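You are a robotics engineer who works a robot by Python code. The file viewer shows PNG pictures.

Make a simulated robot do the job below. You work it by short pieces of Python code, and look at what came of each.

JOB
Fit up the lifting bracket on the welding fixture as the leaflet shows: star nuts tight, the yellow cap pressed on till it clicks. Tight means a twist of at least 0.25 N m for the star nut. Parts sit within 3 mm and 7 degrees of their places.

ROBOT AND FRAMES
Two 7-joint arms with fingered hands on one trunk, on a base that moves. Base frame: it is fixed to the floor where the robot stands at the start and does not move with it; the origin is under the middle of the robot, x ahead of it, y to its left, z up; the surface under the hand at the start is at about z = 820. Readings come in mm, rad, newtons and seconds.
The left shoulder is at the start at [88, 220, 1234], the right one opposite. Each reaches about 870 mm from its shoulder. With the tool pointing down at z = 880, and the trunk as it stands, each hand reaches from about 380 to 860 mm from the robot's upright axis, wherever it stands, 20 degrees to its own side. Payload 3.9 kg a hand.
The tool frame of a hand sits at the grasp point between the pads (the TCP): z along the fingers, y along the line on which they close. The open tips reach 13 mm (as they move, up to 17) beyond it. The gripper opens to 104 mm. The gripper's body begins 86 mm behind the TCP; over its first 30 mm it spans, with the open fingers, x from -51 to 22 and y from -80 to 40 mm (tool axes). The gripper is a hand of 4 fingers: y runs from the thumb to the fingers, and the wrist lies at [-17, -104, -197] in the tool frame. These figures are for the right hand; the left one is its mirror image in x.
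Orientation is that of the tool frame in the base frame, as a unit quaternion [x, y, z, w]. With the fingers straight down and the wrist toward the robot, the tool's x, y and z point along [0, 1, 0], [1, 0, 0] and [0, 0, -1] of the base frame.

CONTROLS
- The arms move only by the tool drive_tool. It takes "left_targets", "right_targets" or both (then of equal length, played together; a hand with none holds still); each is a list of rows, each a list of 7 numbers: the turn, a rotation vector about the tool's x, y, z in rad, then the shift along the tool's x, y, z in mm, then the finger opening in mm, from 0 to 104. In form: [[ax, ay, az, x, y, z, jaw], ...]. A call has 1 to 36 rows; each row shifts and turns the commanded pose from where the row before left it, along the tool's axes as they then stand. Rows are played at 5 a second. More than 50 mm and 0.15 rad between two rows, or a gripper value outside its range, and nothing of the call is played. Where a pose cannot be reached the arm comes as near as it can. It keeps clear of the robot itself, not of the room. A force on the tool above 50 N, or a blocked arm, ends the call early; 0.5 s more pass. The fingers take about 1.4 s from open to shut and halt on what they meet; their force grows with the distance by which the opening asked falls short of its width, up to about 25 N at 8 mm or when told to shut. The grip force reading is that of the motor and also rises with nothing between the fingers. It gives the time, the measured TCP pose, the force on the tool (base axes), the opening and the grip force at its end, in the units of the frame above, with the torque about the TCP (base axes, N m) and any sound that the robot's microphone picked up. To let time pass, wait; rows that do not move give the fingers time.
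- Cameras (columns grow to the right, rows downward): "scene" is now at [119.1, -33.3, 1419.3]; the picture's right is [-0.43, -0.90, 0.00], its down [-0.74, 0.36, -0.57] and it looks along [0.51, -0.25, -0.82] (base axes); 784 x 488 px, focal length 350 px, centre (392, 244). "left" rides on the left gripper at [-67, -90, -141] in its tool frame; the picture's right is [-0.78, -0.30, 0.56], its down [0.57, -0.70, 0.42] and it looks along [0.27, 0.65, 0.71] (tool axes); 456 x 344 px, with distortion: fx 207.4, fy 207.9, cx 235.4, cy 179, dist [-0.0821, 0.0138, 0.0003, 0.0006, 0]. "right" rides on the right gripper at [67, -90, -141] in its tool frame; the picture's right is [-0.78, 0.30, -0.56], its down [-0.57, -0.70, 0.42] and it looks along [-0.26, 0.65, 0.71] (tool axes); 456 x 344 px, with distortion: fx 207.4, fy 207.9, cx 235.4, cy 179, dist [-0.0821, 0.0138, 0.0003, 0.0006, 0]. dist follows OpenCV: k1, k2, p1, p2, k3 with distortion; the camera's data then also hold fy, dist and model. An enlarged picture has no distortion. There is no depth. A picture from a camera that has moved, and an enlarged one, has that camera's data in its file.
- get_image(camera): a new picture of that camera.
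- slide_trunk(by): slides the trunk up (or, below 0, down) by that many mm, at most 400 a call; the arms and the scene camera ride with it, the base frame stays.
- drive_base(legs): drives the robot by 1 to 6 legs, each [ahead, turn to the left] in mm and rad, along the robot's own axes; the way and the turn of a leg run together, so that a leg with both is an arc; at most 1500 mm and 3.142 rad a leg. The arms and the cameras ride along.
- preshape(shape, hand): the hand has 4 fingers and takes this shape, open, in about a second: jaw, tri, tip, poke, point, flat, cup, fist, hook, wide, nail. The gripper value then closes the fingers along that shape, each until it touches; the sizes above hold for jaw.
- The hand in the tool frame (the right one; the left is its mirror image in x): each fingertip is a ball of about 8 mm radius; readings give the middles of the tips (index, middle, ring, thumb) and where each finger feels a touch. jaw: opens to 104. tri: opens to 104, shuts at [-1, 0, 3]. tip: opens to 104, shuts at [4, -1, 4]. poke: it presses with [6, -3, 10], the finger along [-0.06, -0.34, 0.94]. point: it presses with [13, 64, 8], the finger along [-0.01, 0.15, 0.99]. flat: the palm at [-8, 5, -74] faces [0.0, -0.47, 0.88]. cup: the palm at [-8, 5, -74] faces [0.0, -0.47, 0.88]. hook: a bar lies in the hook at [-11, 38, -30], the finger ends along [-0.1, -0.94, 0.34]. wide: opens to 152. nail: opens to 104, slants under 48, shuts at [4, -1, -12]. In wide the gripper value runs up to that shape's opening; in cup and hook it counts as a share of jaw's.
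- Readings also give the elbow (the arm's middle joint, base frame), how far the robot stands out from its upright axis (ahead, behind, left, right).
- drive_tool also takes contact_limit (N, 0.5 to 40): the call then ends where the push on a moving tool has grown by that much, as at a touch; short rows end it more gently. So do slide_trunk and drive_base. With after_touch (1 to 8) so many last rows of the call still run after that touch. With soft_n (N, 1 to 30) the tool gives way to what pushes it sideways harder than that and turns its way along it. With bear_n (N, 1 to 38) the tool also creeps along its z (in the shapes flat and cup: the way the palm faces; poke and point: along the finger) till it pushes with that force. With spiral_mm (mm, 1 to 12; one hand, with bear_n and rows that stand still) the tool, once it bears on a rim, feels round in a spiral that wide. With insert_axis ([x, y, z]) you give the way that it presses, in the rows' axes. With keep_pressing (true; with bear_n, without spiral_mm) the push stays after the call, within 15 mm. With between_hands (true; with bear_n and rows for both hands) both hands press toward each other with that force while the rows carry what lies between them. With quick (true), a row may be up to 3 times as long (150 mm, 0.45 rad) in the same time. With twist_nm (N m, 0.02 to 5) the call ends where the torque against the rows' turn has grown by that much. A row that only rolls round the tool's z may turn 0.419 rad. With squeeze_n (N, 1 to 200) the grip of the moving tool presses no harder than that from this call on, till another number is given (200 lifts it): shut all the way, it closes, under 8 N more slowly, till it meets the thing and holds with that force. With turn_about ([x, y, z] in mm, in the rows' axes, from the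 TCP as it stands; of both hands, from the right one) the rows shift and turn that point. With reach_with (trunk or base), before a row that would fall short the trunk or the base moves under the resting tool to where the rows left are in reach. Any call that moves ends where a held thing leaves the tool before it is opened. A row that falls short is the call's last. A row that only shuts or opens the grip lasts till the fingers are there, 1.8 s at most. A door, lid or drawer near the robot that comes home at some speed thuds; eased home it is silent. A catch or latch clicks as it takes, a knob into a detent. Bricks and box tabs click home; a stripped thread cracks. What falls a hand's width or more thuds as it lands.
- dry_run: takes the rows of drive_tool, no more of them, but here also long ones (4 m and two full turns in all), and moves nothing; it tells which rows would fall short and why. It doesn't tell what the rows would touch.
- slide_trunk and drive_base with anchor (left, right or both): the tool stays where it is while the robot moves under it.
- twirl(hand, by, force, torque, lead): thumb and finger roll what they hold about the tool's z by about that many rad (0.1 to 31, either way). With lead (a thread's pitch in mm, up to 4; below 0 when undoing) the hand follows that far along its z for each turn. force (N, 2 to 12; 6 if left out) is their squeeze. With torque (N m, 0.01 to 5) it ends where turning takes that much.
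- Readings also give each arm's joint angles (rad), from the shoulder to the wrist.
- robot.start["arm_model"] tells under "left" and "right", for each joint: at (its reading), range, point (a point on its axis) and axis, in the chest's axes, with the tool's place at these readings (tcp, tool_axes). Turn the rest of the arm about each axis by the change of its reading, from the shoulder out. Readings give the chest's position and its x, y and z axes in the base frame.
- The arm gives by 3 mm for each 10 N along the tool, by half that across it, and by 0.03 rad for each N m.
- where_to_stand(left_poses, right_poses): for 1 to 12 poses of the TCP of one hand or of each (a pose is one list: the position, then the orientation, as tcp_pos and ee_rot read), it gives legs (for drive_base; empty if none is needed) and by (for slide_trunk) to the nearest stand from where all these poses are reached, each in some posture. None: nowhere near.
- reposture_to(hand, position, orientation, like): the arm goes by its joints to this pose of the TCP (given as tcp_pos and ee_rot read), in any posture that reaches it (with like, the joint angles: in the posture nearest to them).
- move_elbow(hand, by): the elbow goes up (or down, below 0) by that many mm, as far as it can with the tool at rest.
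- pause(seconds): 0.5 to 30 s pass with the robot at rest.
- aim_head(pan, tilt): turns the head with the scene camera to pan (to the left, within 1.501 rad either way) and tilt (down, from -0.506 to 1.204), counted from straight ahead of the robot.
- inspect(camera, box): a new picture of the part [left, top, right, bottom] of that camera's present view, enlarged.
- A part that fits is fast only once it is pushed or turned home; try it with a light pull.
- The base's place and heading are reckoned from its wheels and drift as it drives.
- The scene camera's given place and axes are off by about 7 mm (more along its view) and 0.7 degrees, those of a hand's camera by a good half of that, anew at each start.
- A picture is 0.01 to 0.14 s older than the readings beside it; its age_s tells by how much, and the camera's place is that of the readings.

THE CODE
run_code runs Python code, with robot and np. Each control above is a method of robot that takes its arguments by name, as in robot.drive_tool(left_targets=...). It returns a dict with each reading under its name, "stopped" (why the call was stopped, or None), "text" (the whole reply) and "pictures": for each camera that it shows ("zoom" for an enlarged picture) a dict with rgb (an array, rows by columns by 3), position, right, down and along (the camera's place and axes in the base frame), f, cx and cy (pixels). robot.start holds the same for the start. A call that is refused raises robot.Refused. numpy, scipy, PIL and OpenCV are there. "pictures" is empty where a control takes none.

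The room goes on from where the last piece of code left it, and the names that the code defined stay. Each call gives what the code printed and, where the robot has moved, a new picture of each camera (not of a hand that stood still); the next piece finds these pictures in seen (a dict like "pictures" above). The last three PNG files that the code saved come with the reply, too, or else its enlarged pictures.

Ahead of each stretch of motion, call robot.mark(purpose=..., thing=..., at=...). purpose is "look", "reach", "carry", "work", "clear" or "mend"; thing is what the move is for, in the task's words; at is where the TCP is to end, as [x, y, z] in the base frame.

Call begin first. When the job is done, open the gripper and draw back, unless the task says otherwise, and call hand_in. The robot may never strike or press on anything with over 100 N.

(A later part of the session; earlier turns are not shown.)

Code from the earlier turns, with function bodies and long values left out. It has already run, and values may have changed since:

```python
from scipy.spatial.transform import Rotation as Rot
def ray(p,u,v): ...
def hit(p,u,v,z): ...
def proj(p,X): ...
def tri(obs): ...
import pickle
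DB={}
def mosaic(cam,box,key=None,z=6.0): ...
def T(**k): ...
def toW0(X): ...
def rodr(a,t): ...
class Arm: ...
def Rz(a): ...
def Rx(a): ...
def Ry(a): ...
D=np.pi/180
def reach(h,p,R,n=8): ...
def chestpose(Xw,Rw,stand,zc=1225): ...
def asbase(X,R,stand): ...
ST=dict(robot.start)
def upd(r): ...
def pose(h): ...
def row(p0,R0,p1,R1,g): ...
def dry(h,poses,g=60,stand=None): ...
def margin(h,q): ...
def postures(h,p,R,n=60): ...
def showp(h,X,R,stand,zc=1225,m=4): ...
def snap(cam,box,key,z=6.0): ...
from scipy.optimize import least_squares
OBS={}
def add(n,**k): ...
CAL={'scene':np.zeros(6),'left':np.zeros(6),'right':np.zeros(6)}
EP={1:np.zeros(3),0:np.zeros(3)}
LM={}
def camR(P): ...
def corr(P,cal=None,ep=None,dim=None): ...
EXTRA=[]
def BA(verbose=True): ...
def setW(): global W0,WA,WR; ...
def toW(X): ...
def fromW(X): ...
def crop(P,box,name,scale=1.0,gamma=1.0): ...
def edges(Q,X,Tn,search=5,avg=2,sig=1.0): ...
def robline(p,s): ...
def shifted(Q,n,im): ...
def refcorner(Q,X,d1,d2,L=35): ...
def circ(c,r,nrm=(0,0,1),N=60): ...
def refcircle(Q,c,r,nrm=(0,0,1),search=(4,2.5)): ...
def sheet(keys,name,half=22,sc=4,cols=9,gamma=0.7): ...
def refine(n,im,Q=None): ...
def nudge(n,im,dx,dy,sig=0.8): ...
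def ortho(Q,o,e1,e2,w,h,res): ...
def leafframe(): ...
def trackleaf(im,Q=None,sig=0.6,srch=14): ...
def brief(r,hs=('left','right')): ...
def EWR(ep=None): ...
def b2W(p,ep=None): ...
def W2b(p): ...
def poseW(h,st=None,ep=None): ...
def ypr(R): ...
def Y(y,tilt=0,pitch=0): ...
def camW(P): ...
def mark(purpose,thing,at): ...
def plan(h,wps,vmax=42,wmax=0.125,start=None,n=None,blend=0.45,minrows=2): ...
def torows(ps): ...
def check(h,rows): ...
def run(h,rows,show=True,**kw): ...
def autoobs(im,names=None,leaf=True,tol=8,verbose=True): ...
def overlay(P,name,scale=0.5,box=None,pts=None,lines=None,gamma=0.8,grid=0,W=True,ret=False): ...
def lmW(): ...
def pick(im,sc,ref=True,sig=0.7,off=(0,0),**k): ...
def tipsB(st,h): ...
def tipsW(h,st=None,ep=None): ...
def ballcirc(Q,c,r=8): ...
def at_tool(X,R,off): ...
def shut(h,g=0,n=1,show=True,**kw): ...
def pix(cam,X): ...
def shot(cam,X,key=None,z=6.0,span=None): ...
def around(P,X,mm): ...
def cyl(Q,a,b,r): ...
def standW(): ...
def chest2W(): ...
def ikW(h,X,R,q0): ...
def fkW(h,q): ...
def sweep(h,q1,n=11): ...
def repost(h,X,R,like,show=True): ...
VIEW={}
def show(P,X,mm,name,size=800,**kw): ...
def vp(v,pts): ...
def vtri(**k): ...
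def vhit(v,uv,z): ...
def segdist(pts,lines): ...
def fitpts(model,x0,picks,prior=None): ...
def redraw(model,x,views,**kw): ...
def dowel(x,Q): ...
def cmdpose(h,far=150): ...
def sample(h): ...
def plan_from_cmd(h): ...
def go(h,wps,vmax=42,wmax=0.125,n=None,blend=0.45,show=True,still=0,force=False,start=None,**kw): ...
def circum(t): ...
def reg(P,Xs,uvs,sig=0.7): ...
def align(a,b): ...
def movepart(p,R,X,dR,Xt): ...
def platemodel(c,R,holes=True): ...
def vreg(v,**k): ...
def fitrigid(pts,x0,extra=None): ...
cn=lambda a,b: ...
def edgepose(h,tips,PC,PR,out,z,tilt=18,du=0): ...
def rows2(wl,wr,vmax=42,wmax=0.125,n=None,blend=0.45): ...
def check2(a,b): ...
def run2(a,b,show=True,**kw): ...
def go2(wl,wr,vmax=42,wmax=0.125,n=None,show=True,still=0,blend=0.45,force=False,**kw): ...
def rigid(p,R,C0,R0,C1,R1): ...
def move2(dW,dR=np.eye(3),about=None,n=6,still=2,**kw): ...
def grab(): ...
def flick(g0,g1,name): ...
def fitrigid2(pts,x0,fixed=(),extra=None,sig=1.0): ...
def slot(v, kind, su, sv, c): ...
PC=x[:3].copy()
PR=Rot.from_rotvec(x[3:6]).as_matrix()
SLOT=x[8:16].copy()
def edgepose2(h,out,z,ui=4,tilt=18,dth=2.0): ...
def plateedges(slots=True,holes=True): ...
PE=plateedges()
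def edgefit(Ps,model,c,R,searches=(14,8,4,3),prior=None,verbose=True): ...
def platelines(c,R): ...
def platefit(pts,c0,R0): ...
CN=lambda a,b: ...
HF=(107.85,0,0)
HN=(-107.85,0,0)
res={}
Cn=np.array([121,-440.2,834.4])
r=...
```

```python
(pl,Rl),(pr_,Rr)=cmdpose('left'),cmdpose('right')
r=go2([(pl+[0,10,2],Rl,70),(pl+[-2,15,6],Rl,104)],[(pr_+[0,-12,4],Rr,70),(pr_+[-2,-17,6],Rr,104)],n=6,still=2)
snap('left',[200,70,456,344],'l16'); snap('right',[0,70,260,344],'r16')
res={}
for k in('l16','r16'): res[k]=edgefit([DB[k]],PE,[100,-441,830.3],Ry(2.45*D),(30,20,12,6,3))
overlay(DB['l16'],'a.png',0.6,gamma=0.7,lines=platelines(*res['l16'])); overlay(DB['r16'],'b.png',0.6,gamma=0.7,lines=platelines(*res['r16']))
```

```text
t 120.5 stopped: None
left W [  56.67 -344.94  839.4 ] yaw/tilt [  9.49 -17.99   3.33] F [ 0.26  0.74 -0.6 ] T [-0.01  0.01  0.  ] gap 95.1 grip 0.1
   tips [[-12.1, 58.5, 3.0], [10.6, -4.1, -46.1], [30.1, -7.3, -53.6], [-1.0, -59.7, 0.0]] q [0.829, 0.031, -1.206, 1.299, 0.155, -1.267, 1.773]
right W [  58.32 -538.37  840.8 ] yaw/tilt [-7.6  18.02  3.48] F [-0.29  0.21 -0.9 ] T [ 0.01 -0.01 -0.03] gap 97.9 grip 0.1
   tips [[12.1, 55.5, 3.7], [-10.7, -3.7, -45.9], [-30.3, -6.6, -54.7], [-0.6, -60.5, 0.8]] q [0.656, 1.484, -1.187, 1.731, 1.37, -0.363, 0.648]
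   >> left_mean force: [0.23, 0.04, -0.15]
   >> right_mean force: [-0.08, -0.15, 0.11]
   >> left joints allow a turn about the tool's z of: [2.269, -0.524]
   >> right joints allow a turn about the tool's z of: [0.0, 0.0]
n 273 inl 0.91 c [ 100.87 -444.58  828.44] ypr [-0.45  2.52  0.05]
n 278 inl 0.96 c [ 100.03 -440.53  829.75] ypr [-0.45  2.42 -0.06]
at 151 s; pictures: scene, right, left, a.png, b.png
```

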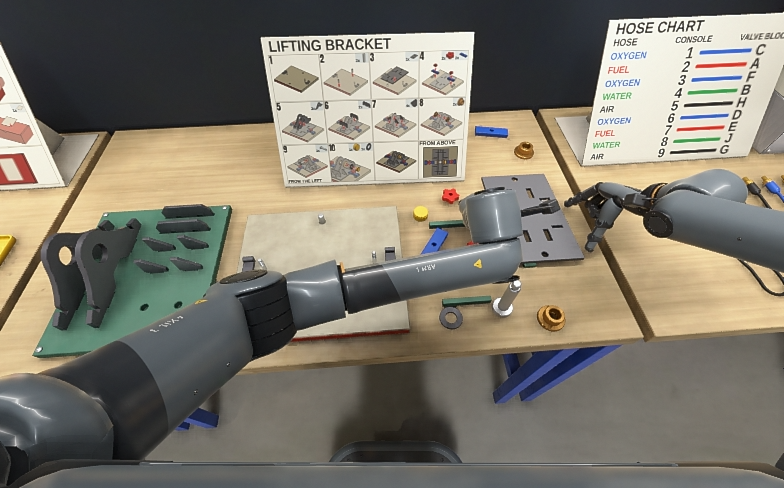

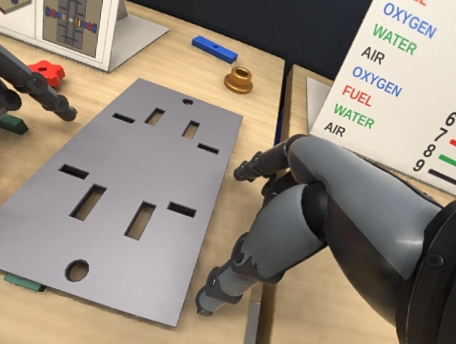

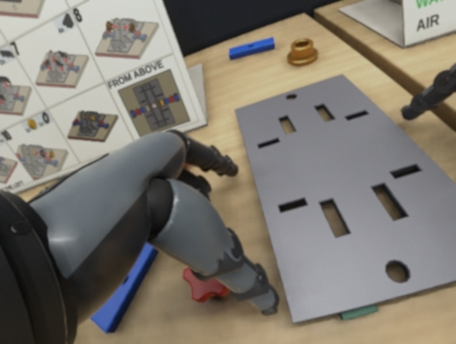

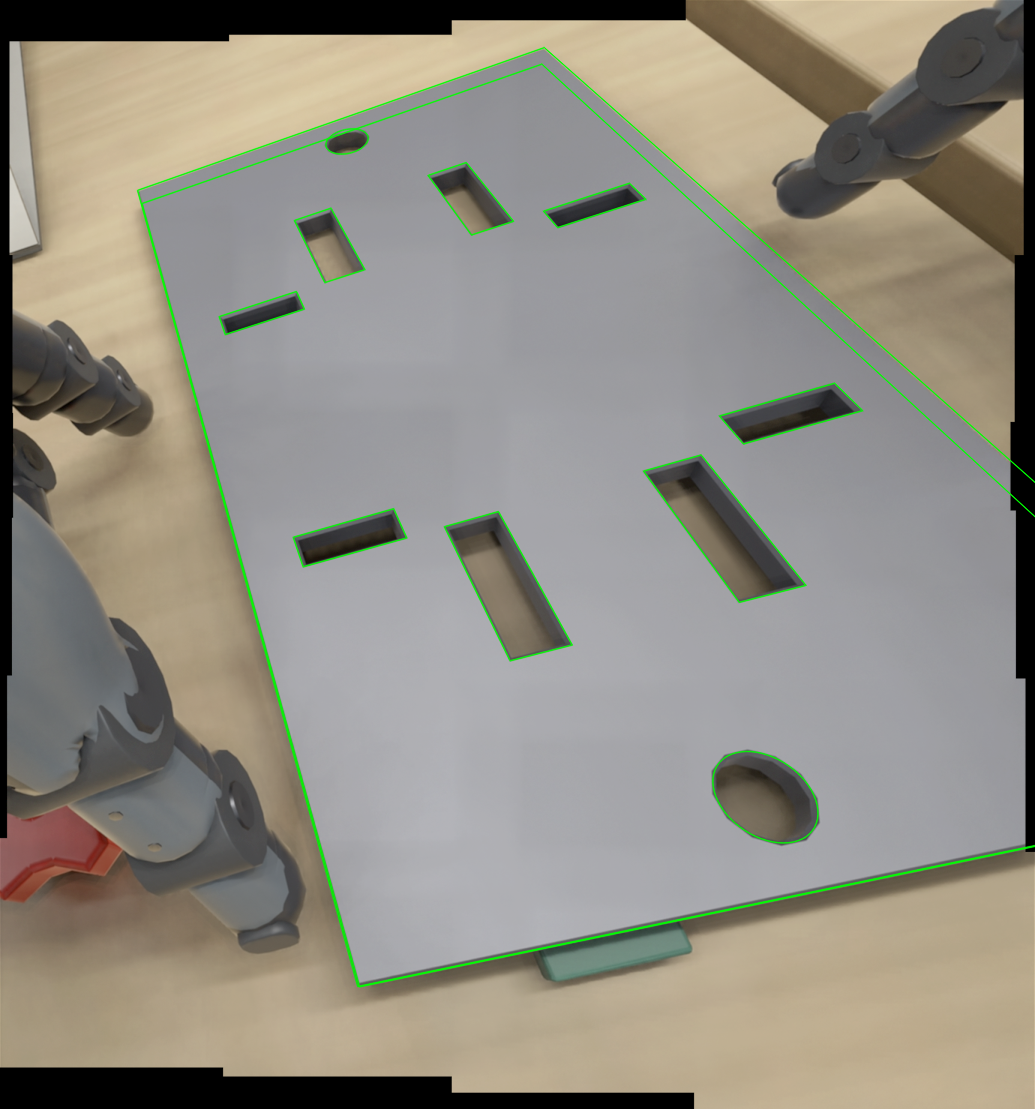

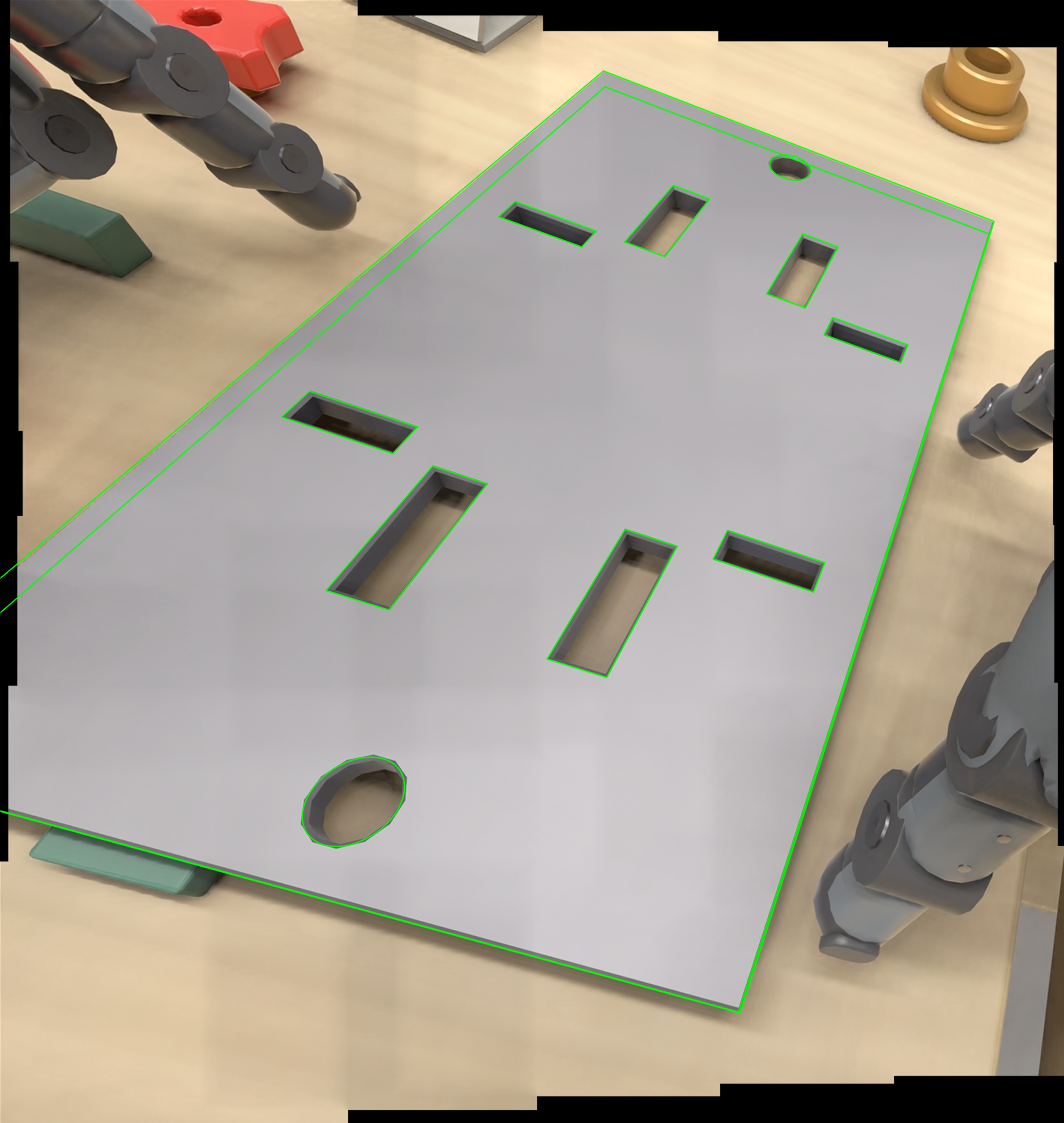

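```python
import inspect as _insp
FEAT={'hf':HF,'hn':HN}
for su in(1,-1):
    for sv in(1,-1): FEAT['c%d%d'%(su,sv)]=CN(su,sv); FEAT['g%d%d'%(su,sv)]=(su*40,sv*49,0)
def addplate(state,k,c0,R0,searches=(14,8,4,3)):
    P=DB[k]; c,R=edgefit([P],PE,c0,R0,searches); Q=camW(P); H,W=P['rgb'].shape[:2]
    for n,L in FEAT.items():
        uv=proj(Q,c+R@np.array(L,float))
        if 0<uv[0]<W and 0<uv[1]<H: OBS[('P%s%s'%(state,n),k)]=np.r_[uv,1.0]
c13=np.array([118.6,-437.5,829.5]); R13=Rz(-9*D)@Ry(2.2*D)
for k in('l13','r13','l14','r14'): addplate('13',k,c13,R13)
for n,q in {'c-1-1':(907,744),'c-11':(312,703),'hn':(600,679)}.items(): OBS[('P13'+n,'s13')]=np.r_[np.array(q)/1.3,1.0]
for k in('l15','r15'): addplate('15',k,[120.5,-440.3,834.5],Rz(-9.75*D)@Ry(4.77*D))
for n,q in {'c1-1':(591,94),'c-1-1':(789,770),'hf':(330,108),'hn':(451,699)}.items(): OBS[('P15'+n,'s15')]=np.r_[np.array(q)/1.4,1.0]
OBS[('nut1','s13')]=np.r_[174/1.3,663/1.3,1.5]; OBS[('clamp2','l13')]=np.r_[384/.55,129/.55,1.5]; OBS[('clamp2','r13')]=np.r_[712/.55,158/.55,1.5]
pick('l7',0.6,studL=(370,630),scr_fr=(832,662),studR=(271,416))
for n in {n for n,im in OBS}:
    ks=[k for k in OBS if k[0]==n]
    if len(ks)<2:
        for k in ks: del OBS[k]
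for h,zc_,ang in(('right',832.86,(-17.2,17.9,3.55)),('left',831.58,(-0.3,-18,3.06))): print(h,zc_+(Y(*ang)@[6 if h=='right' else -6,46,12.1])[2])
for h,zc_,ang,t in(('right',832.16,(-13.7,17.9,1.4),(-6.1,-48.2,11.8)),('left',832.13,(2.7,-17.9,1.3),(6,-48.2,11.8))): print(h,zc_+(Y(*ang)@t)[2])
VIEW['a']=(DB['s13'],(0,0),1.3); top=vhit('a',(907,744),833.0); o,d=ray(camW(DB['s13']),*(np.array([899,760])/1.3)); t=((top-o)[:2]@d[:2])/(d[:2]@d[:2]); print('thickness',top[2]-(o+t*d)[2])
```

```text
n 239 inl 0.98 c [ 119.08 -437.64  828.57] ypr [-8.92  2.05  0.15]
n 254 inl 0.96 c [ 119.07 -437.7   828.63] ypr [-8.92  2.11  0.11]
n 224 inl 0.93 c [ 118.16 -438.58  829.32] ypr [-8.98  2.29  0.01]
n 256 inl 0.94 c [ 118.12 -435.79  830.13] ypr [-9.01  2.13 -0.03]
n 266 inl 0.89 c [ 120.96 -442.09  834.33] ypr [-9.72  4.78  0.03]
n 275 inl 0.95 c [ 120.05 -438.61  834.86] ypr [-9.8   4.77 -0.16]
studL [-0.61  1.84] r 2.97 e 0.05 True
scr_fr [0.73 0.45] r 4.85 e 0.27 True
studR [-1.41  1.86] r 3.09 e 0.19 True
right 820.5015158842866
left 819.6073519553481
right 820.1802896383819
left 820.1005330513957
thickness 6.695510214576871
at 151 s; pictures: none, as the robot has not moved
```

```python
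from scipy.sparse import lil_matrix
def BA(verbose=True):
    ims=sorted({im for n,im in OBS}); lms=sorted({n for n,im in OBS}); eps=[e for e in sorted({DB[i]['epoch'] for i in ims}) if e!=1]
    for n in lms:
        if n not in LM: LM[n]=tri([(corr(DB[im]),*o[:2]) for (m,im),o in OBS.items() if m==n])[0]
    cams=['scene','left','right']
    x0=np.concatenate([CAL[c] for c in cams]+[EP.setdefault(e,np.zeros(3)) for e in eps]+[DB[i].get('dim',np.zeros(6)) for i in ims]+[LM[n] for n in lms])
    by={im:[(lms.index(n),o) for (n,i),o in OBS.items() if i==im] for im in ims}
    idx={im:np.array([a for a,b in by[im]]) for im in ims}; ob={im:np.array([b for a,b in by[im]]) for im in ims}
    def un(x):
        cal={c:x[6*i:6*i+6] for i,c in enumerate(cams)}; k=18
        ep={1:np.zeros(3)}
        for e in eps: ep[e]=x[k:k+3];k+=3
        dim={}
        for i in ims: dim[i]=x[k:k+6];k+=6
        return cal,ep,dim,x[k:].reshape(-1,3)
    def f(x,parts=False):
        cal,ep,dim,X=un(x); out=[]; pr={}
        for im in ims:
            P=DB[im]; Q=corr(P,cal[P['cam']],ep[P['epoch']],dim[im])
            e=(proj(Q,X[idx[im]])-ob[im][:,:2]); pr[im]=e; out.append((e/ob[im][:,2:3]).ravel())
            out.append(dim[im]/(np.r_[[.3]*3,[.6]*3] if P['cam']=='scene' else np.r_[[.7]*3,[1.3]*3]))
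        out.append(cal['scene']/np.r_[4,4,7,7,7,7.]); out+= [cal[c]/np.r_[2.5,2.5,4,4,4,4.] for c in cams[1:]]
        for e in eps: out.append(ep[e]/100)
        Ld=dict(zip(lms,X))
        for fn in EXTRA: out.append(np.atleast_1d(fn(Ld)))
        return pr if parts else np.concatenate(out)
    sol=least_squares(f,x0,loss='soft_l1',f_scale=2.0,x_scale='jac',max_nfev=25)
    cal,ep,dim,X=un(sol.x); CAL.update(cal); EP.update(ep)
    for i in ims: DB[i]['dim']=dim[i]
    LM.update(dict(zip(lms,X))); pr=f(sol.x,True)
    sd=np.sqrt(np.diag(np.linalg.pinv(sol.jac.T@sol.jac))); scal,_,_,sX=un(sd)
    if verbose:
        for c in cams: print(c,cal[c],'+-',scal[c])
        print({e:ep[e] for e in eps})
        for im in ims:
            e=np.linalg.norm(pr[im],axis=1); print(im,len(e),'rms %.2f'%np.sqrt((e**2).mean()),'worst',lms[idx[im][e.argmax()]],'%.1f'%e.max(),dim[im])
        print('sd farhole',sX[lms.index('farhole')])
    return pr
pr=BA(); setW()
KEY=('farhole','studL','studR','scr_fr','P13c11','P13c1-1','P15c11','P15c1-1','pl_bl','nut1','clamp1','clamp2')
for n in KEY: print(n,toW(LM[n]))
```

```text
scene [-5.39 -0.77 -5.92 -4.01 -3.26  2.36] +- [0.73 0.93 1.34 0.76 0.83 0.9 ]
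left [-3.55 -2.79  2.12 -3.78  6.08 -2.3 ] +- [0.76 0.77 1.16 0.9  0.9  0.96]
right [ 1.28 -4.2   0.75  1.61 -1.99  2.15] +- [0.73 0.81 1.19 0.95 1.04 1.01]
{0: array([-1.52, -0.6 ,  5.12])}
l0 8 rms 0.47 worst fix_bl 1.0 [ 0.69 -0.3   0.15  0.34  0.79  0.32]
l1 29 rms 1.15 worst clamp1 4.2 [-0.01 -0.17 -0.3   0.14  0.83  0.33]
l13 8 rms 0.40 worst clamp2 0.9 [-0.65  0.37 -0.13 -1.13 -1.12 -0.98]
l14 7 rms 0.23 worst P13c11 0.3 [ 0.28 -0.28  0.11  0.77  0.03  0.21]
l15 8 rms 0.23 worst P15c11 0.4 [-0.57  0.36 -0.33  0.09  0.14  0.05]
l2 12 rms 0.43 worst leafBL 1.1 [-0.38  0.3   0.21 -1.92  0.21 -0.43]
l4 16 rms 1.12 worst leafBR 4.0 [ 0.27 -0.27  0.42  0.12 -0.53 -0.5 ]
l7 3 rms 0.17 worst studR 0.2 [ 0.1  -0.18 -0.06  0.83  0.13  0.73]
r0 28 rms 2.02 worst cap 8.2 [-0.19 -0.22 -0.73  0.17  0.44 -0.48]
r1 16 rms 1.11 worst bush2 2.7 [ 0.24  0.06 -0.51  0.36 -0.25  0.29]
r13 9 rms 0.39 worst clamp2 0.8 [-0.62 -0.21 -0.41 -1.93  0.73  1.53]
r14 7 rms 0.25 worst P13hn 0.5 [ 0.65  0.19  0.96  0.53 -0.13 -0.7 ]
r15 9 rms 0.20 worst P15c11 0.4 [ 0.33 -0.41  0.48  0.41  0.2   0.46]
r4 13 rms 0.79 worst farhole 2.0 [-0.3   0.32  0.31  0.27 -1.3  -0.71]
s0 49 rms 0.62 worst bush2 2.4 [-0.04 -0.06 -0.05  0.09 -0.02 -0.35]
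s1 46 rms 0.98 worst fix_fr 3.4 [ 0.09 -0.03  0.    0.23  0.14  0.14]
s13 2 rms 0.45 worst nut1 0.6 [-0.06  0.09  0.01 -0.25 -0.19  0.09]
s15 4 rms 0.42 worst P15hn 0.6 [ 0.06  0.06 -0.01 -0.26  0.12  0.02]
s2 1 rms 0.03 worst dowelR 0.0 [ 0.01  0.02  0.   -0.05  0.02 -0.03]
s4 5 rms 0.23 worst nearhole 0.4 [-0.07 -0.09  0.03  0.21 -0.09  0.13]
sd farhole [0.46 0.42 1.5 ]
farhole [107.95  -0.   839.88]
studL [ -0.04 104.99 874.75]
studR [   0.09 -104.94  874.74]
scr_fr [-126.13  213.84  838.76]
P13c11 [ 250.89 -382.97  827.88]
P13c1-1 [ 227.42 -530.78  827.94]
P15c11 [ 254.13 -387.11  827.13]
P15c1-1 [ 228.74 -534.91  827.23]
pl_bl [ 183.36 -374.08  828.83]
nut1 [  23.15 -311.28  840.44]
clamp1 [  38.08 -227.51  831.86]
clamp2 [ 384.6  -429.99  832.02]
at 151 s; pictures: none, as the robot has not moved
```

```python
EXTRA.append(lambda L:(np.mean([L[k][2] for k in('P13c11','P13c1-1','P15c11','P15c1-1')])-826.3)/0.5)
pr=BA(False); setW()
for c in CAL: print(c,CAL[c])
for n in KEY: print(n,toW(LM[n]))
for k in('l16','r16'): res[k]=edgefit([DB[k]],PE,[100,-442,831],Rz(-.45*D)@Ry(2.45*D),(14,6,3))
PC,PR=edgefit([DB['l16'],DB['r16']],PE,[100,-442,831],Rz(-.45*D)@Ry(2.45*D),(14,8))
PC=(res['l16'][0]+res['r16'][0])/2; PR=Rz(-.45*D)@Ry(2.45*D)
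r=upd(robot.pause(seconds=0.5)); brief(r)
pickle.dump((CAL,EP,LM,OBS),open('cal.pkl','wb'))
```

```text
scene [-5.39 -0.3  -5.15 -4.03 -3.25  2.36]
left [-3.13 -2.37  2.86 -3.8   6.04 -2.3 ]
right [ 0.92 -3.76  1.49  1.57 -1.91  2.17]
farhole [107.97  -0.   838.9 ]
studL [ -0.04 105.   873.78]
studR [   0.09 -104.96  873.77]
scr_fr [-126.14  213.86  837.79]
P13c11 [ 250.94 -383.    826.85]
P13c1-1 [ 227.46 -530.88  826.91]
P15c11 [ 254.36 -387.14  825.92]
P15c1-1 [ 228.93 -535.08  826.04]
pl_bl [ 183.38 -374.13  827.85]
nut1 [  23.16 -311.32  839.47]
clamp1 [  38.09 -227.54  830.88]
clamp2 [ 384.66 -430.05  831.03]
n 273 inl 0.91 c [ 100.88 -443.39  830.97] ypr [-0.43  2.44  0.08]
n 278 inl 0.95 c [ 100.28 -441.91  832.14] ypr [-0.49  2.43 -0.09]
n 563 inl 0.42 c [ 100.2  -442.24  832.38] ypr [-0.4   2.79  0.05]
t 153.9 stopped: None
left W [  56.69 -345.2   839.4 ] yaw/tilt [  9.56 -17.99   3.33] F [ 0.07 -0.19 -0.1 ] T [ 0.    0.   -0.01] gap 95.1 grip 0.1
   tips [[-12.1, 58.5, 3.0], [10.6, -4.1, -46.1], [30.1, -7.3, -53.6], [-1.0, -59.7, 0.0]] q [0.829, 0.031, -1.206, 1.299, 0.155, -1.267, 1.773]
right W [  58.57 -538.63  840.8 ] yaw/tilt [-7.54 18.02  3.48] F [-0.07  0.19 -0.6 ] T [0.01 0.01 0.01] gap 97.9 grip 0.0
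   tips [[12.1, 55.5, 3.7], [-10.7, -3.7, -45.9], [-30.3, -6.6, -54.7], [-0.6, -60.5, 0.8]] q [0.656, 1.484, -1.187, 1.731, 1.37, -0.363, 0.649]
   >> left_mean force: [0.12, 0.17, 0.07]
   >> right_mean force: [0.05, -0.03, -0.14]
at 154 s; pictures: scene
```

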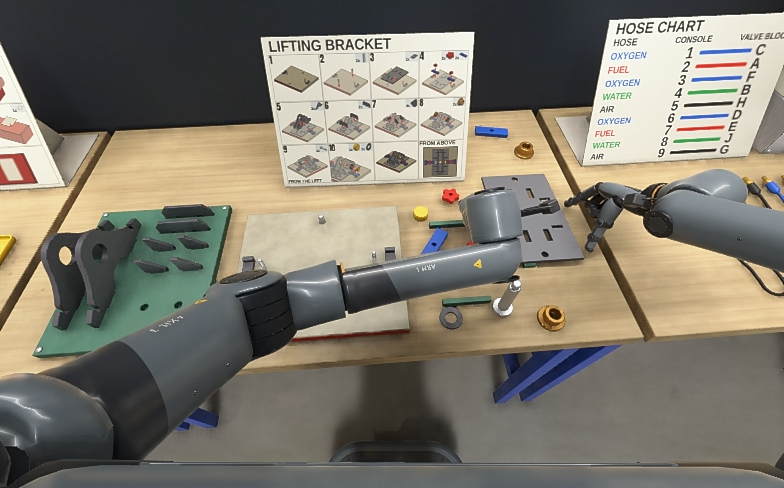

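```python
TIPS={'left':np.array([[-11.9,58.5,3.1],[0,0,0],[0,0,0],[-0.2,-59.9,0.6]]),'right':np.array([[12.0,58.0,3.3],[0,0,0],[0,0,0],[-0.2,-60.2,0.8]])}
def edgepose3(h,out,z,ut=-97,tilt=19,clear=11,dz=1.5):
    s=1 if h=='left' else -1; ti,tt=TIPS[h][0],TIPS[h][3]; e=PR[:,0]*[1,1,0]; e/=np.linalg.norm(e); n=np.cross([0,0,1],e)
    f=lambda a:(lambda d:[s*d@n-clear,d[2]-dz])(Y(a[0],-s*tilt,a[1])@(ti-tt))
    a=least_squares(f,[0,0]).x; R=Y(a[0],-s*tilt,a[1]); m=PC+ut*e+s*(75+8+out)*n; m[2]=z
    return m-R@tt,R
pL,RL=edgepose3('left',2,832); pR,RR_=edgepose3('right',2,832)
a,b=rows2([(pL,RL),(pL-[0,13,3],None)],[(pR,RR_),(pR+[0,13,-3],None)],vmax=6); print(check2(a,b)[1][:400]); print(ypr(RL),ypr(RR_))
```

```text
every row is in reach
left fingertips at the last pose, as now bent (base frame): [[469.0, -607.0, 831.0], [415.0, -559.0, 870.0], [416.0, -538.0, 871.0], [355.0, -575.0, 829.0]]
right fingertips at the last pose, as now bent (base frame): [[408.0, -760.0, 830.0], [337.0, -760.0, 870.0], [323.0, -776.0, 871.0], [303.0, -709.0, 829.0]]
[ 10.57 -19.    -0.03] [-11.74  19.     0.06]
at 161 s; pictures: scene
```

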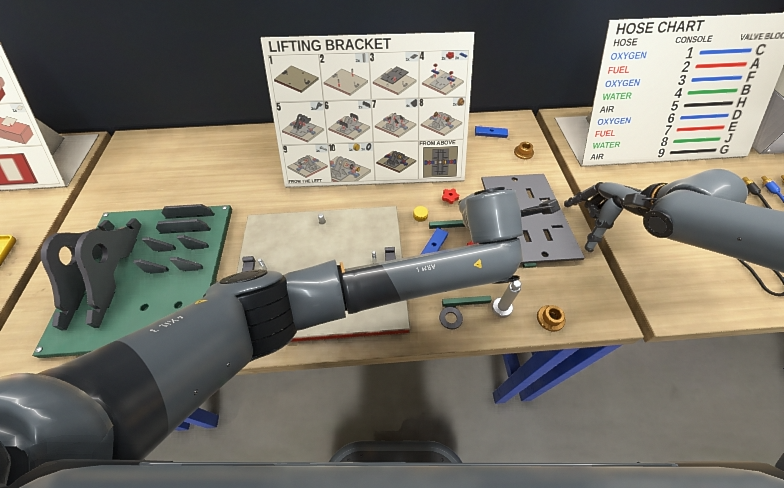

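```python
TIPS={'left':np.array([[-11.8,55,3.3],[0,0,0],[0,0,0],[0,-56.5,1.3]]),'right':np.array([[11.8,55,3.3],[0,0,0],[0,0,0],[0,-56.5,1.3]])}
pL,RL=edgepose3('left',2,831.5,ut=-94); pR,RR_=edgepose3('right',2,831.5,ut=-94)
mark('mend','base plate',pR)
r=go2([(pL,RL,97)],[(pR,RR_,97)],vmax=6,show=False)
r=go('right',[(pR-[0,0,7],None)],vmax=1.5,contact_limit=2.0)
r=go('left',[(pL-[0,0,7],None)],vmax=1.5,contact_limit=2.0)
(pl,Rl),(pr_,Rr)=cmdpose('left'),cmdpose('right')
print((pl+TIPS['left']@Rl.T)[[0,3]],(pr_+TIPS['right']@Rr.T)[[0,3]])
z=[[0]*6+[97.]]*5
r=go2([(pl-[0,3,0.5],Rl)],[(pr_+[0,3,-0.5],Rr)],n=2,show=False)
r=run2(z,z,bear_n=16,between_hands=True)
```

```text
t 169.5 stopped: stopped in row 6 (right hand): the force on the tool changed by as much as was asked; the commanded pose now lies on the row's line, as far along as the tool got
right W [  60.39 -539.22  828.8 ] yaw/tilt [-12.17  19.13   0.22] F [-0.47  0.68  1.8 ] T [0.01 0.1  0.02] gap 93.3 grip 0.0
   tips [[12.3, 54.4, 4.1], [-10.7, -3.7, -45.9], [-30.3, -6.6, -54.7], [-0.2, -57.2, 2.1]] q [0.511, 1.454, -1.11, 1.733, 0.984, -0.288, 1.028]
   >> right_touch: [-, -, -, [-3.8, -60.4, 8.3]]
   >> right joints allow a turn about the tool's z of: [2.793, 0.0]
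   >> stopped in row 6 (right hand): the force on the tool changed by as much as was asked; the commanded pose now lies on the row's line, as far along as the tool got
t 171.5 stopped: stopped in row 8 (left hand): the force on the tool changed by as much as was asked; the commanded pose now lies on the row's line, as far along as the tool got
left W [  62.32 -345.1   829.1 ] yaw/tilt [ 11.5  -19.07   0.5 ] F [-0.75 -0.28  1.8 ] T [-0.01  0.14  0.01] gap 93.5 grip 0.0
   tips [[-12.1, 55.1, 2.9], [10.6, -4.1, -46.1], [30.1, -7.3, -53.6], [0.3, -58.0, 1.9]] q [0.817, 0.007, -1.234, 1.239, 0.079, -1.241, 1.852]
   >> left_touch: [-, -, -, [4.2, -61.9, 7.4]]
   >> right_touch: [-, -, -, [-6.1, -59.5, 9.5]]
   >> left joints allow a turn about the tool's z of: [2.269, -0.524]
   >> stopped in row 8 (left hand): the force on the tool changed by as much as was asked; the commanded pose now lies on the row's line, as far along as the tool got
[[ 119.5  -346.6   828.13]
 [   7.84 -356.91  826.94]] [[ 116.76 -539.12  830.02]
 [   5.26 -527.27  828.62]]
t 184.1 stopped: None
left W [  63.48 -354.07  831.4 ] yaw/tilt [ 10.56 -18.54   0.8 ] F [ 0.66 15.44  7.6 ] T [-0.    0.46 -0.83] gap 90.9 grip 0.0
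   tips [[-12.1, 55.1, 2.9], [10.6, -4.1, -46.1], [30.1, -7.3, -53.6], [4.4, -54.2, 2.1]] q [0.838, -0.026, -1.225, 1.19, 0.098, -1.229, 1.826]
right W [  60.65 -530.03  831.3 ] yaw/tilt [-11.38  18.4    0.49] F [ -0.38 -13.94   5.5 ] T [-0.02  0.27  0.66] gap 89.9 grip 0.1
   tips [[12.3, 54.4, 4.1], [-10.7, -3.7, -45.9], [-30.3, -6.6, -54.7], [-3.9, -51.8, 1.6]] q [0.508, 1.45, -1.098, 1.754, 0.955, -0.316, 1.042]
   >> left_mean force: [3.74, 9.38, 6.91]
   >> left_touch: [-, -, -, [3.6, -57.4, 4.9]]
   >> right_mean force: [-2.55, -8.39, 4.27]
   >> right_touch: [-, -, -, [-1.5, -53.7, 5.0]]
   >> left joints allow a turn about the tool's z of: [2.269, -0.349]
   >> right joints allow a turn about the tool's z of: [2.793, -0.175]
at 184 s; pictures: scene, right, left
```

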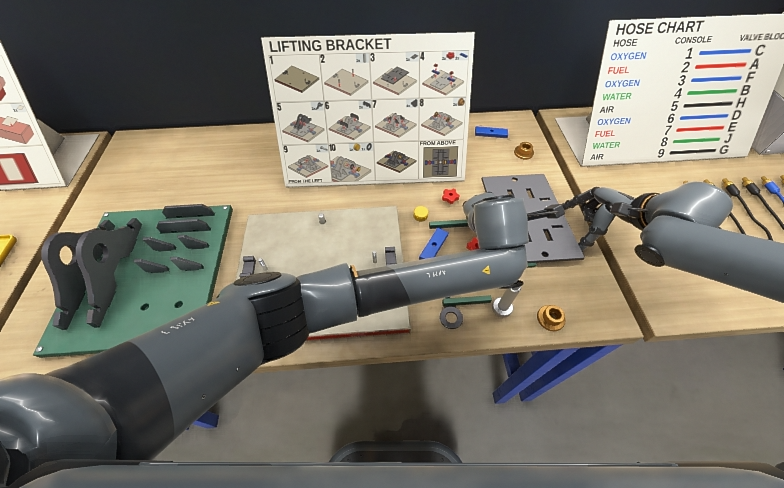

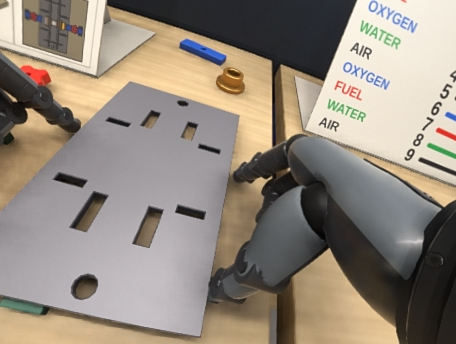

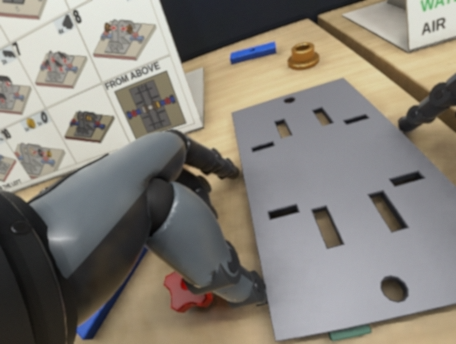

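```python
Ci=(tipsW('left')[0]+tipsW('right')[0])/2; Ct=(tipsW('left')[3]+tipsW('right')[3])/2; print(Ci,Ct)
r=move2(np.array([-1.0,0,7.5]),Ry(8.9*D),about=Ci,n=7,still=1,bear_n=17,between_hands=True)
def platenow(c0,R0,tag,searches=(30,20,12,6,3),scene=False):
    snap('left',[225,70,456,330],'l'+tag,z=4); snap('right',[0,70,235,330],'r'+tag,z=4); out=[]
    for k in('l'+tag,'r'+tag): out.append(edgefit([DB[k]],PE,c0,R0,searches))
    c=(out[0][0]+out[1][0])/2; R=Rot.from_matrix([out[0][1],out[1][1]]).mean().as_matrix()
    for h in('left','right'): print('   ',h,'tips in plate frame',((tipsW(h)[[0,3]]-c)@R).ravel(),'z',tipsW(h)[[0,3],2])
    print('corner tops z',np.array([(c+R@CN(a,b))[2] for a,b in((1,1),(1,-1),(-1,-1),(-1,1))]))
    for k,o,nm in zip(('l'+tag,'r'+tag),out,('a.png','b.png')): overlay(DB[k],nm,0.75,gamma=0.7,lines=platelines(*o))
    return c,R
PC2,PR2=platenow([101,-442.6,839.3],Rz(-.45*D)@Ry(6.1*D),'17')
```

```text
[ 118.22 -442.16  831.31] [   9.34 -441.7   828.85]
t 197.6 stopped: None
left W [  63.59 -353.81  838.7 ] yaw/tilt [ 12.8  -16.33   9.04] F [-1.18 17.2  -4.9 ] T [-0.02 -0.22 -0.86] gap 89.5 grip 0.1
   tips [[-12.1, 55.1, 2.9], [10.6, -4.1, -46.1], [30.1, -7.3, -53.6], [1.0, -51.8, 2.0]] q [0.866, -0.04, -1.131, 1.192, 0.253, -1.293, 1.709]
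right W [  58.5  -533.95  840.4 ] yaw/tilt [-13.87  16.21   8.86] F [ -0.  -16.9  -7.4] T [-0.01 -0.36  0.85] gap 87.4 grip 0.1
   tips [[12.3, 54.4, 4.1], [-10.7, -3.7, -45.9], [-30.3, -6.6, -54.7], [-0.3, -49.3, 3.0]] q [0.658, 1.457, -1.154, 1.742, 1.272, -0.508, 0.82]
   >> left_touch: [-, -, -, [-4.3, -54.1, 3.9]]
   >> right_touch: [-, -, -, [4.5, -51.4, 5.7]]
   >> left joints allow a turn about the tool's z of: [1.222, -0.349]
   >> right joints allow a turn about the tool's z of: [2.443, -0.175]
n 274 inl 0.97 c [ 103.21 -444.15  842.1 ] ypr [-0.34  6.33 -0.02]
n 275 inl 0.96 c [ 103.41 -442.65  840.76] ypr [-0.39  6.41 -0.02]
    left tips in plate frame [ 16.7   87.16  -8.56 -90.78  80.24  -7.18] z [831.04 844.33]
    right tips in plate frame [ 11.97 -88.37  -8.29 -92.22 -80.88  -6.97] z [831.9  844.76]
corner tops z [827.94 827.99 854.92 854.87]
at 212 s; pictures: scene, right, left, a.png, b.png
```

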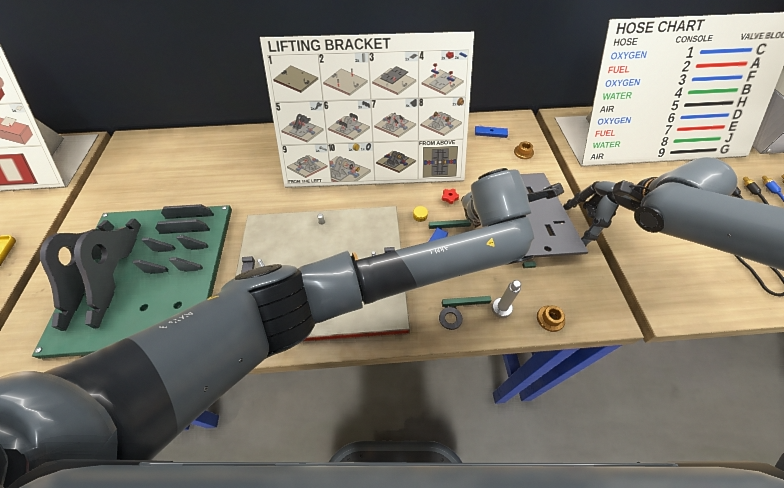

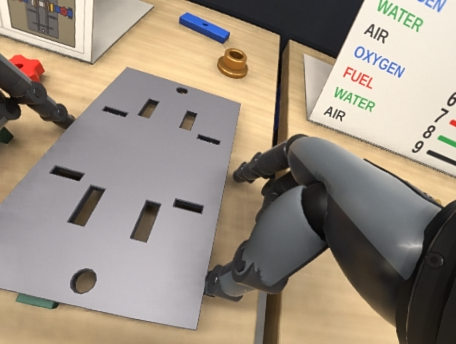

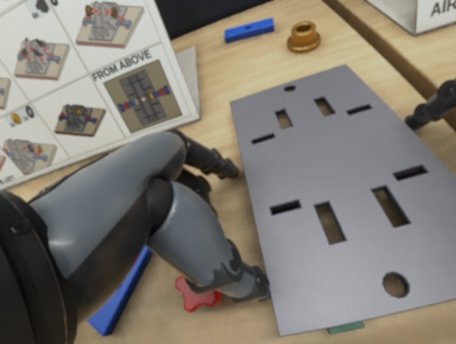

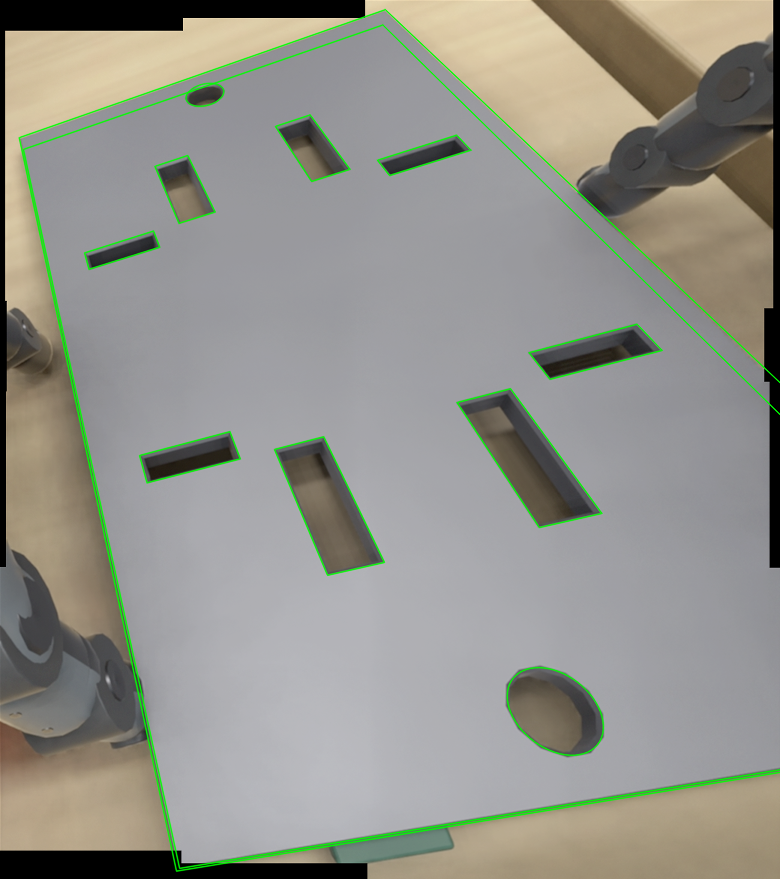

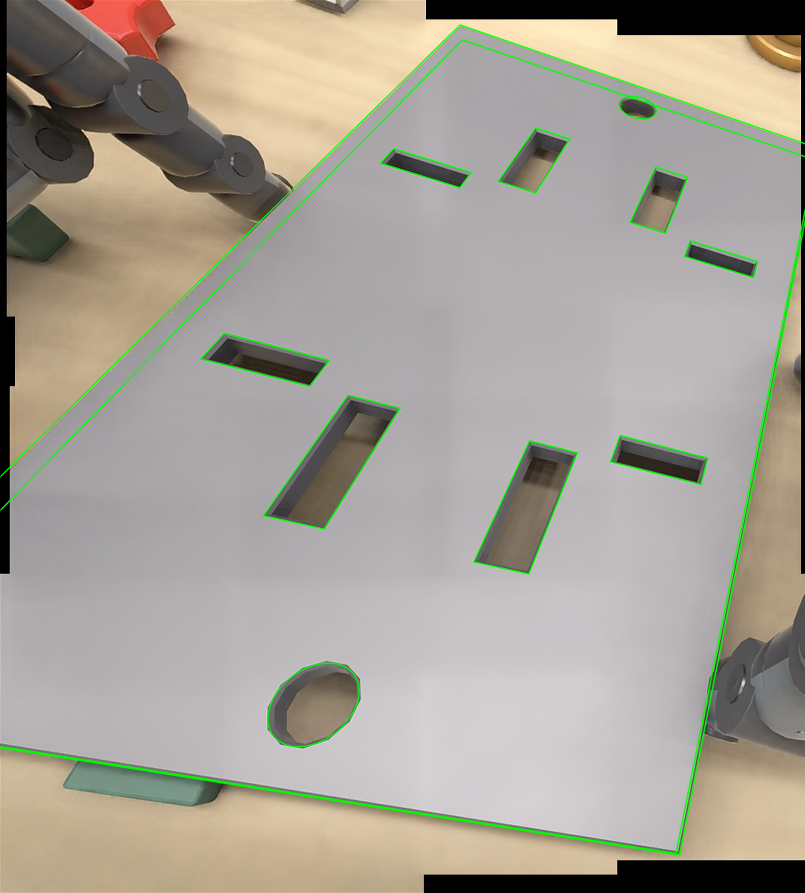

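```python
W_={}
for h,s in(('left',1),('right',-1)):
    pc,Rc=cmdpose(h); th=pc+Rc@np.array(ST[h+'_fingertips'][3]); W_[h]=[movepart(pc,Rc,th,Rz(-s*7*D)@Ry(0.7*D),th)]
r=go2(W_['left'],W_['right'],n=6,still=3,bear_n=26,between_hands=True)
```

```text
t 226.0 stopped: None
left W [  66.89 -357.7   837.1 ] yaw/tilt [  7.88 -15.63   9.68] F [-1.83 26.8  -4.  ] T [ 0.02 -0.24 -0.27] gap 90.4 grip 0.1
   tips [[-12.1, 55.1, 2.9], [10.6, -4.1, -46.1], [30.1, -7.3, -53.6], [-0.2, -53.7, 2.6]] q [0.888, -0.045, -1.124, 1.157, 0.307, -1.243, 1.609]
right W [  60.59 -530.16  840.3 ] yaw/tilt [-8.5  15.74  9.8 ] F [  0.36 -25.75  -9.  ] T [-0.12 -0.19  0.14] gap 86.7 grip 0.1
   tips [[11.5, 55.1, 4.3], [-10.7, -3.7, -45.9], [-30.3, -6.6, -54.7], [1.5, -49.5, 2.7]] q [0.689, 1.435, -1.147, 1.702, 1.421, -0.546, 0.604]
   >> left_mean force: [7.85, 26.26, -4.56]
   >> left_touch: [[-17.8, 53.3, 2.1], -, -, [-5.4, -54.2, 4.3]]
   >> right_mean force: [-8.72, -24.45, -8.04]
   >> right_touch: [[17.3, 54.2, 4.3], -, -, [7.0, -50.5, 5.3]]
   >> left joints allow a turn about the tool's z of: [1.222, -0.349]
   >> right joints allow a turn about the tool's z of: [2.443, -1.396]
at 226 s; pictures: scene, right, left
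```

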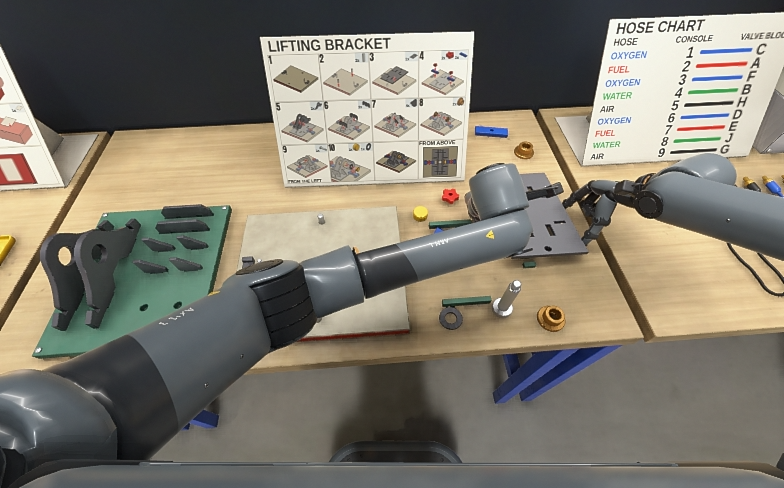

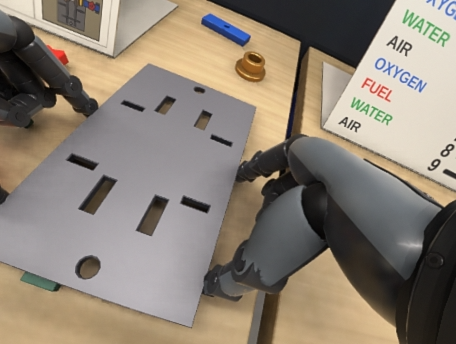

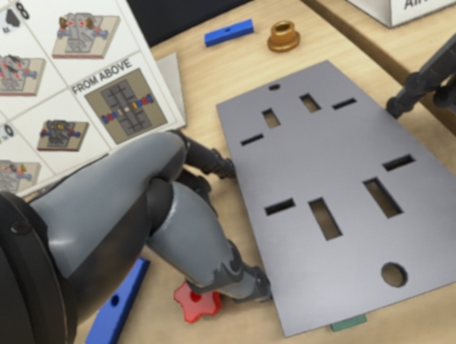

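```python
W_={}
Ct=(tipsW('left')[3]+tipsW('right')[3])/2
for h,s in(('left',1),('right',-1)):
    pc,Rc=cmdpose(h); th=pc+Rc@np.array(ST[h+'_fingertips'][3]); p1,R1=movepart(pc,Rc,th,Rz(-s*1.8*D),th)
    W_[h]=[(p1,R1),movepart(p1,R1,Ct,Ry(-7*D),Ct+[0,0,6])]
mark('carry','base plate',(-40,-85,860))
r=go2(W_['left'],W_['right'],n=9,still=2,bear_n=28,between_hands=True)
PC3,PR3=platenow([101,-443,853],Rz(-.45*D),'18')
```

```text
t 240.7 stopped: None
left W [  68.58 -356.52  844.2 ] yaw/tilt [  5.51 -15.56   4.09] F [ -0.93  26.39 -10.4 ] T [0.16 0.42 0.3 ] gap 88.3 grip 0.0
   tips [[-11.0, 44.9, 6.1], [10.6, -4.1, -46.1], [30.1, -7.3, -53.6], [-1.9, -57.4, 1.4]] q [0.869, -0.019, -1.164, 1.215, 0.206, -1.244, 1.644]
right W [  60.67 -532.91  849.6 ] yaw/tilt [-6.33 15.76  4.41] F [  0.65 -27.35  -9.5 ] T [-0.23  0.28 -0.68] gap 86.0 grip 0.1
   tips [[11.1, 47.4, 5.3], [-10.7, -3.7, -45.9], [-30.3, -6.6, -54.7], [1.3, -52.4, 2.1]] q [0.635, 1.489, -1.131, 1.768, 1.312, -0.433, 0.674]
   >> left_mean force: [8.9, 26.21, -11.05]
   >> left_touch: [[-15.8, 45.0, 5.6], -, -, [-7.9, -57.7, 2.5]]
   >> right_mean force: [-8.83, -25.91, -9.85]
   >> right_touch: [[15.7, 49.6, 8.4], -, -, [7.1, -54.5, 4.3]]
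   >> left joints allow a turn about the tool's z of: [1.222, -0.349]
   >> right joints allow a turn about the tool's z of: [2.967, 0.0]
n 263 inl 0.80 c [  99.21 -445.4   847.64] ypr [-0.85  2.8  -1.21]
n 269 inl 0.96 c [  98.84 -445.97  847.53] ypr [-0.66  2.22 -0.24]
    left tips in plate frame [ 14.3   80.68  -7.74 -88.41  81.45  -3.13] z [838.2  847.31]
    right tips in plate frame [ 10.85 -79.18  -4.1  -89.39 -81.91  -0.73] z [844.02 851.82]
corner tops z [841.32 843.21 853.85 851.97]
at 255 s; pictures: scene, right, left, a.png, b.png
```

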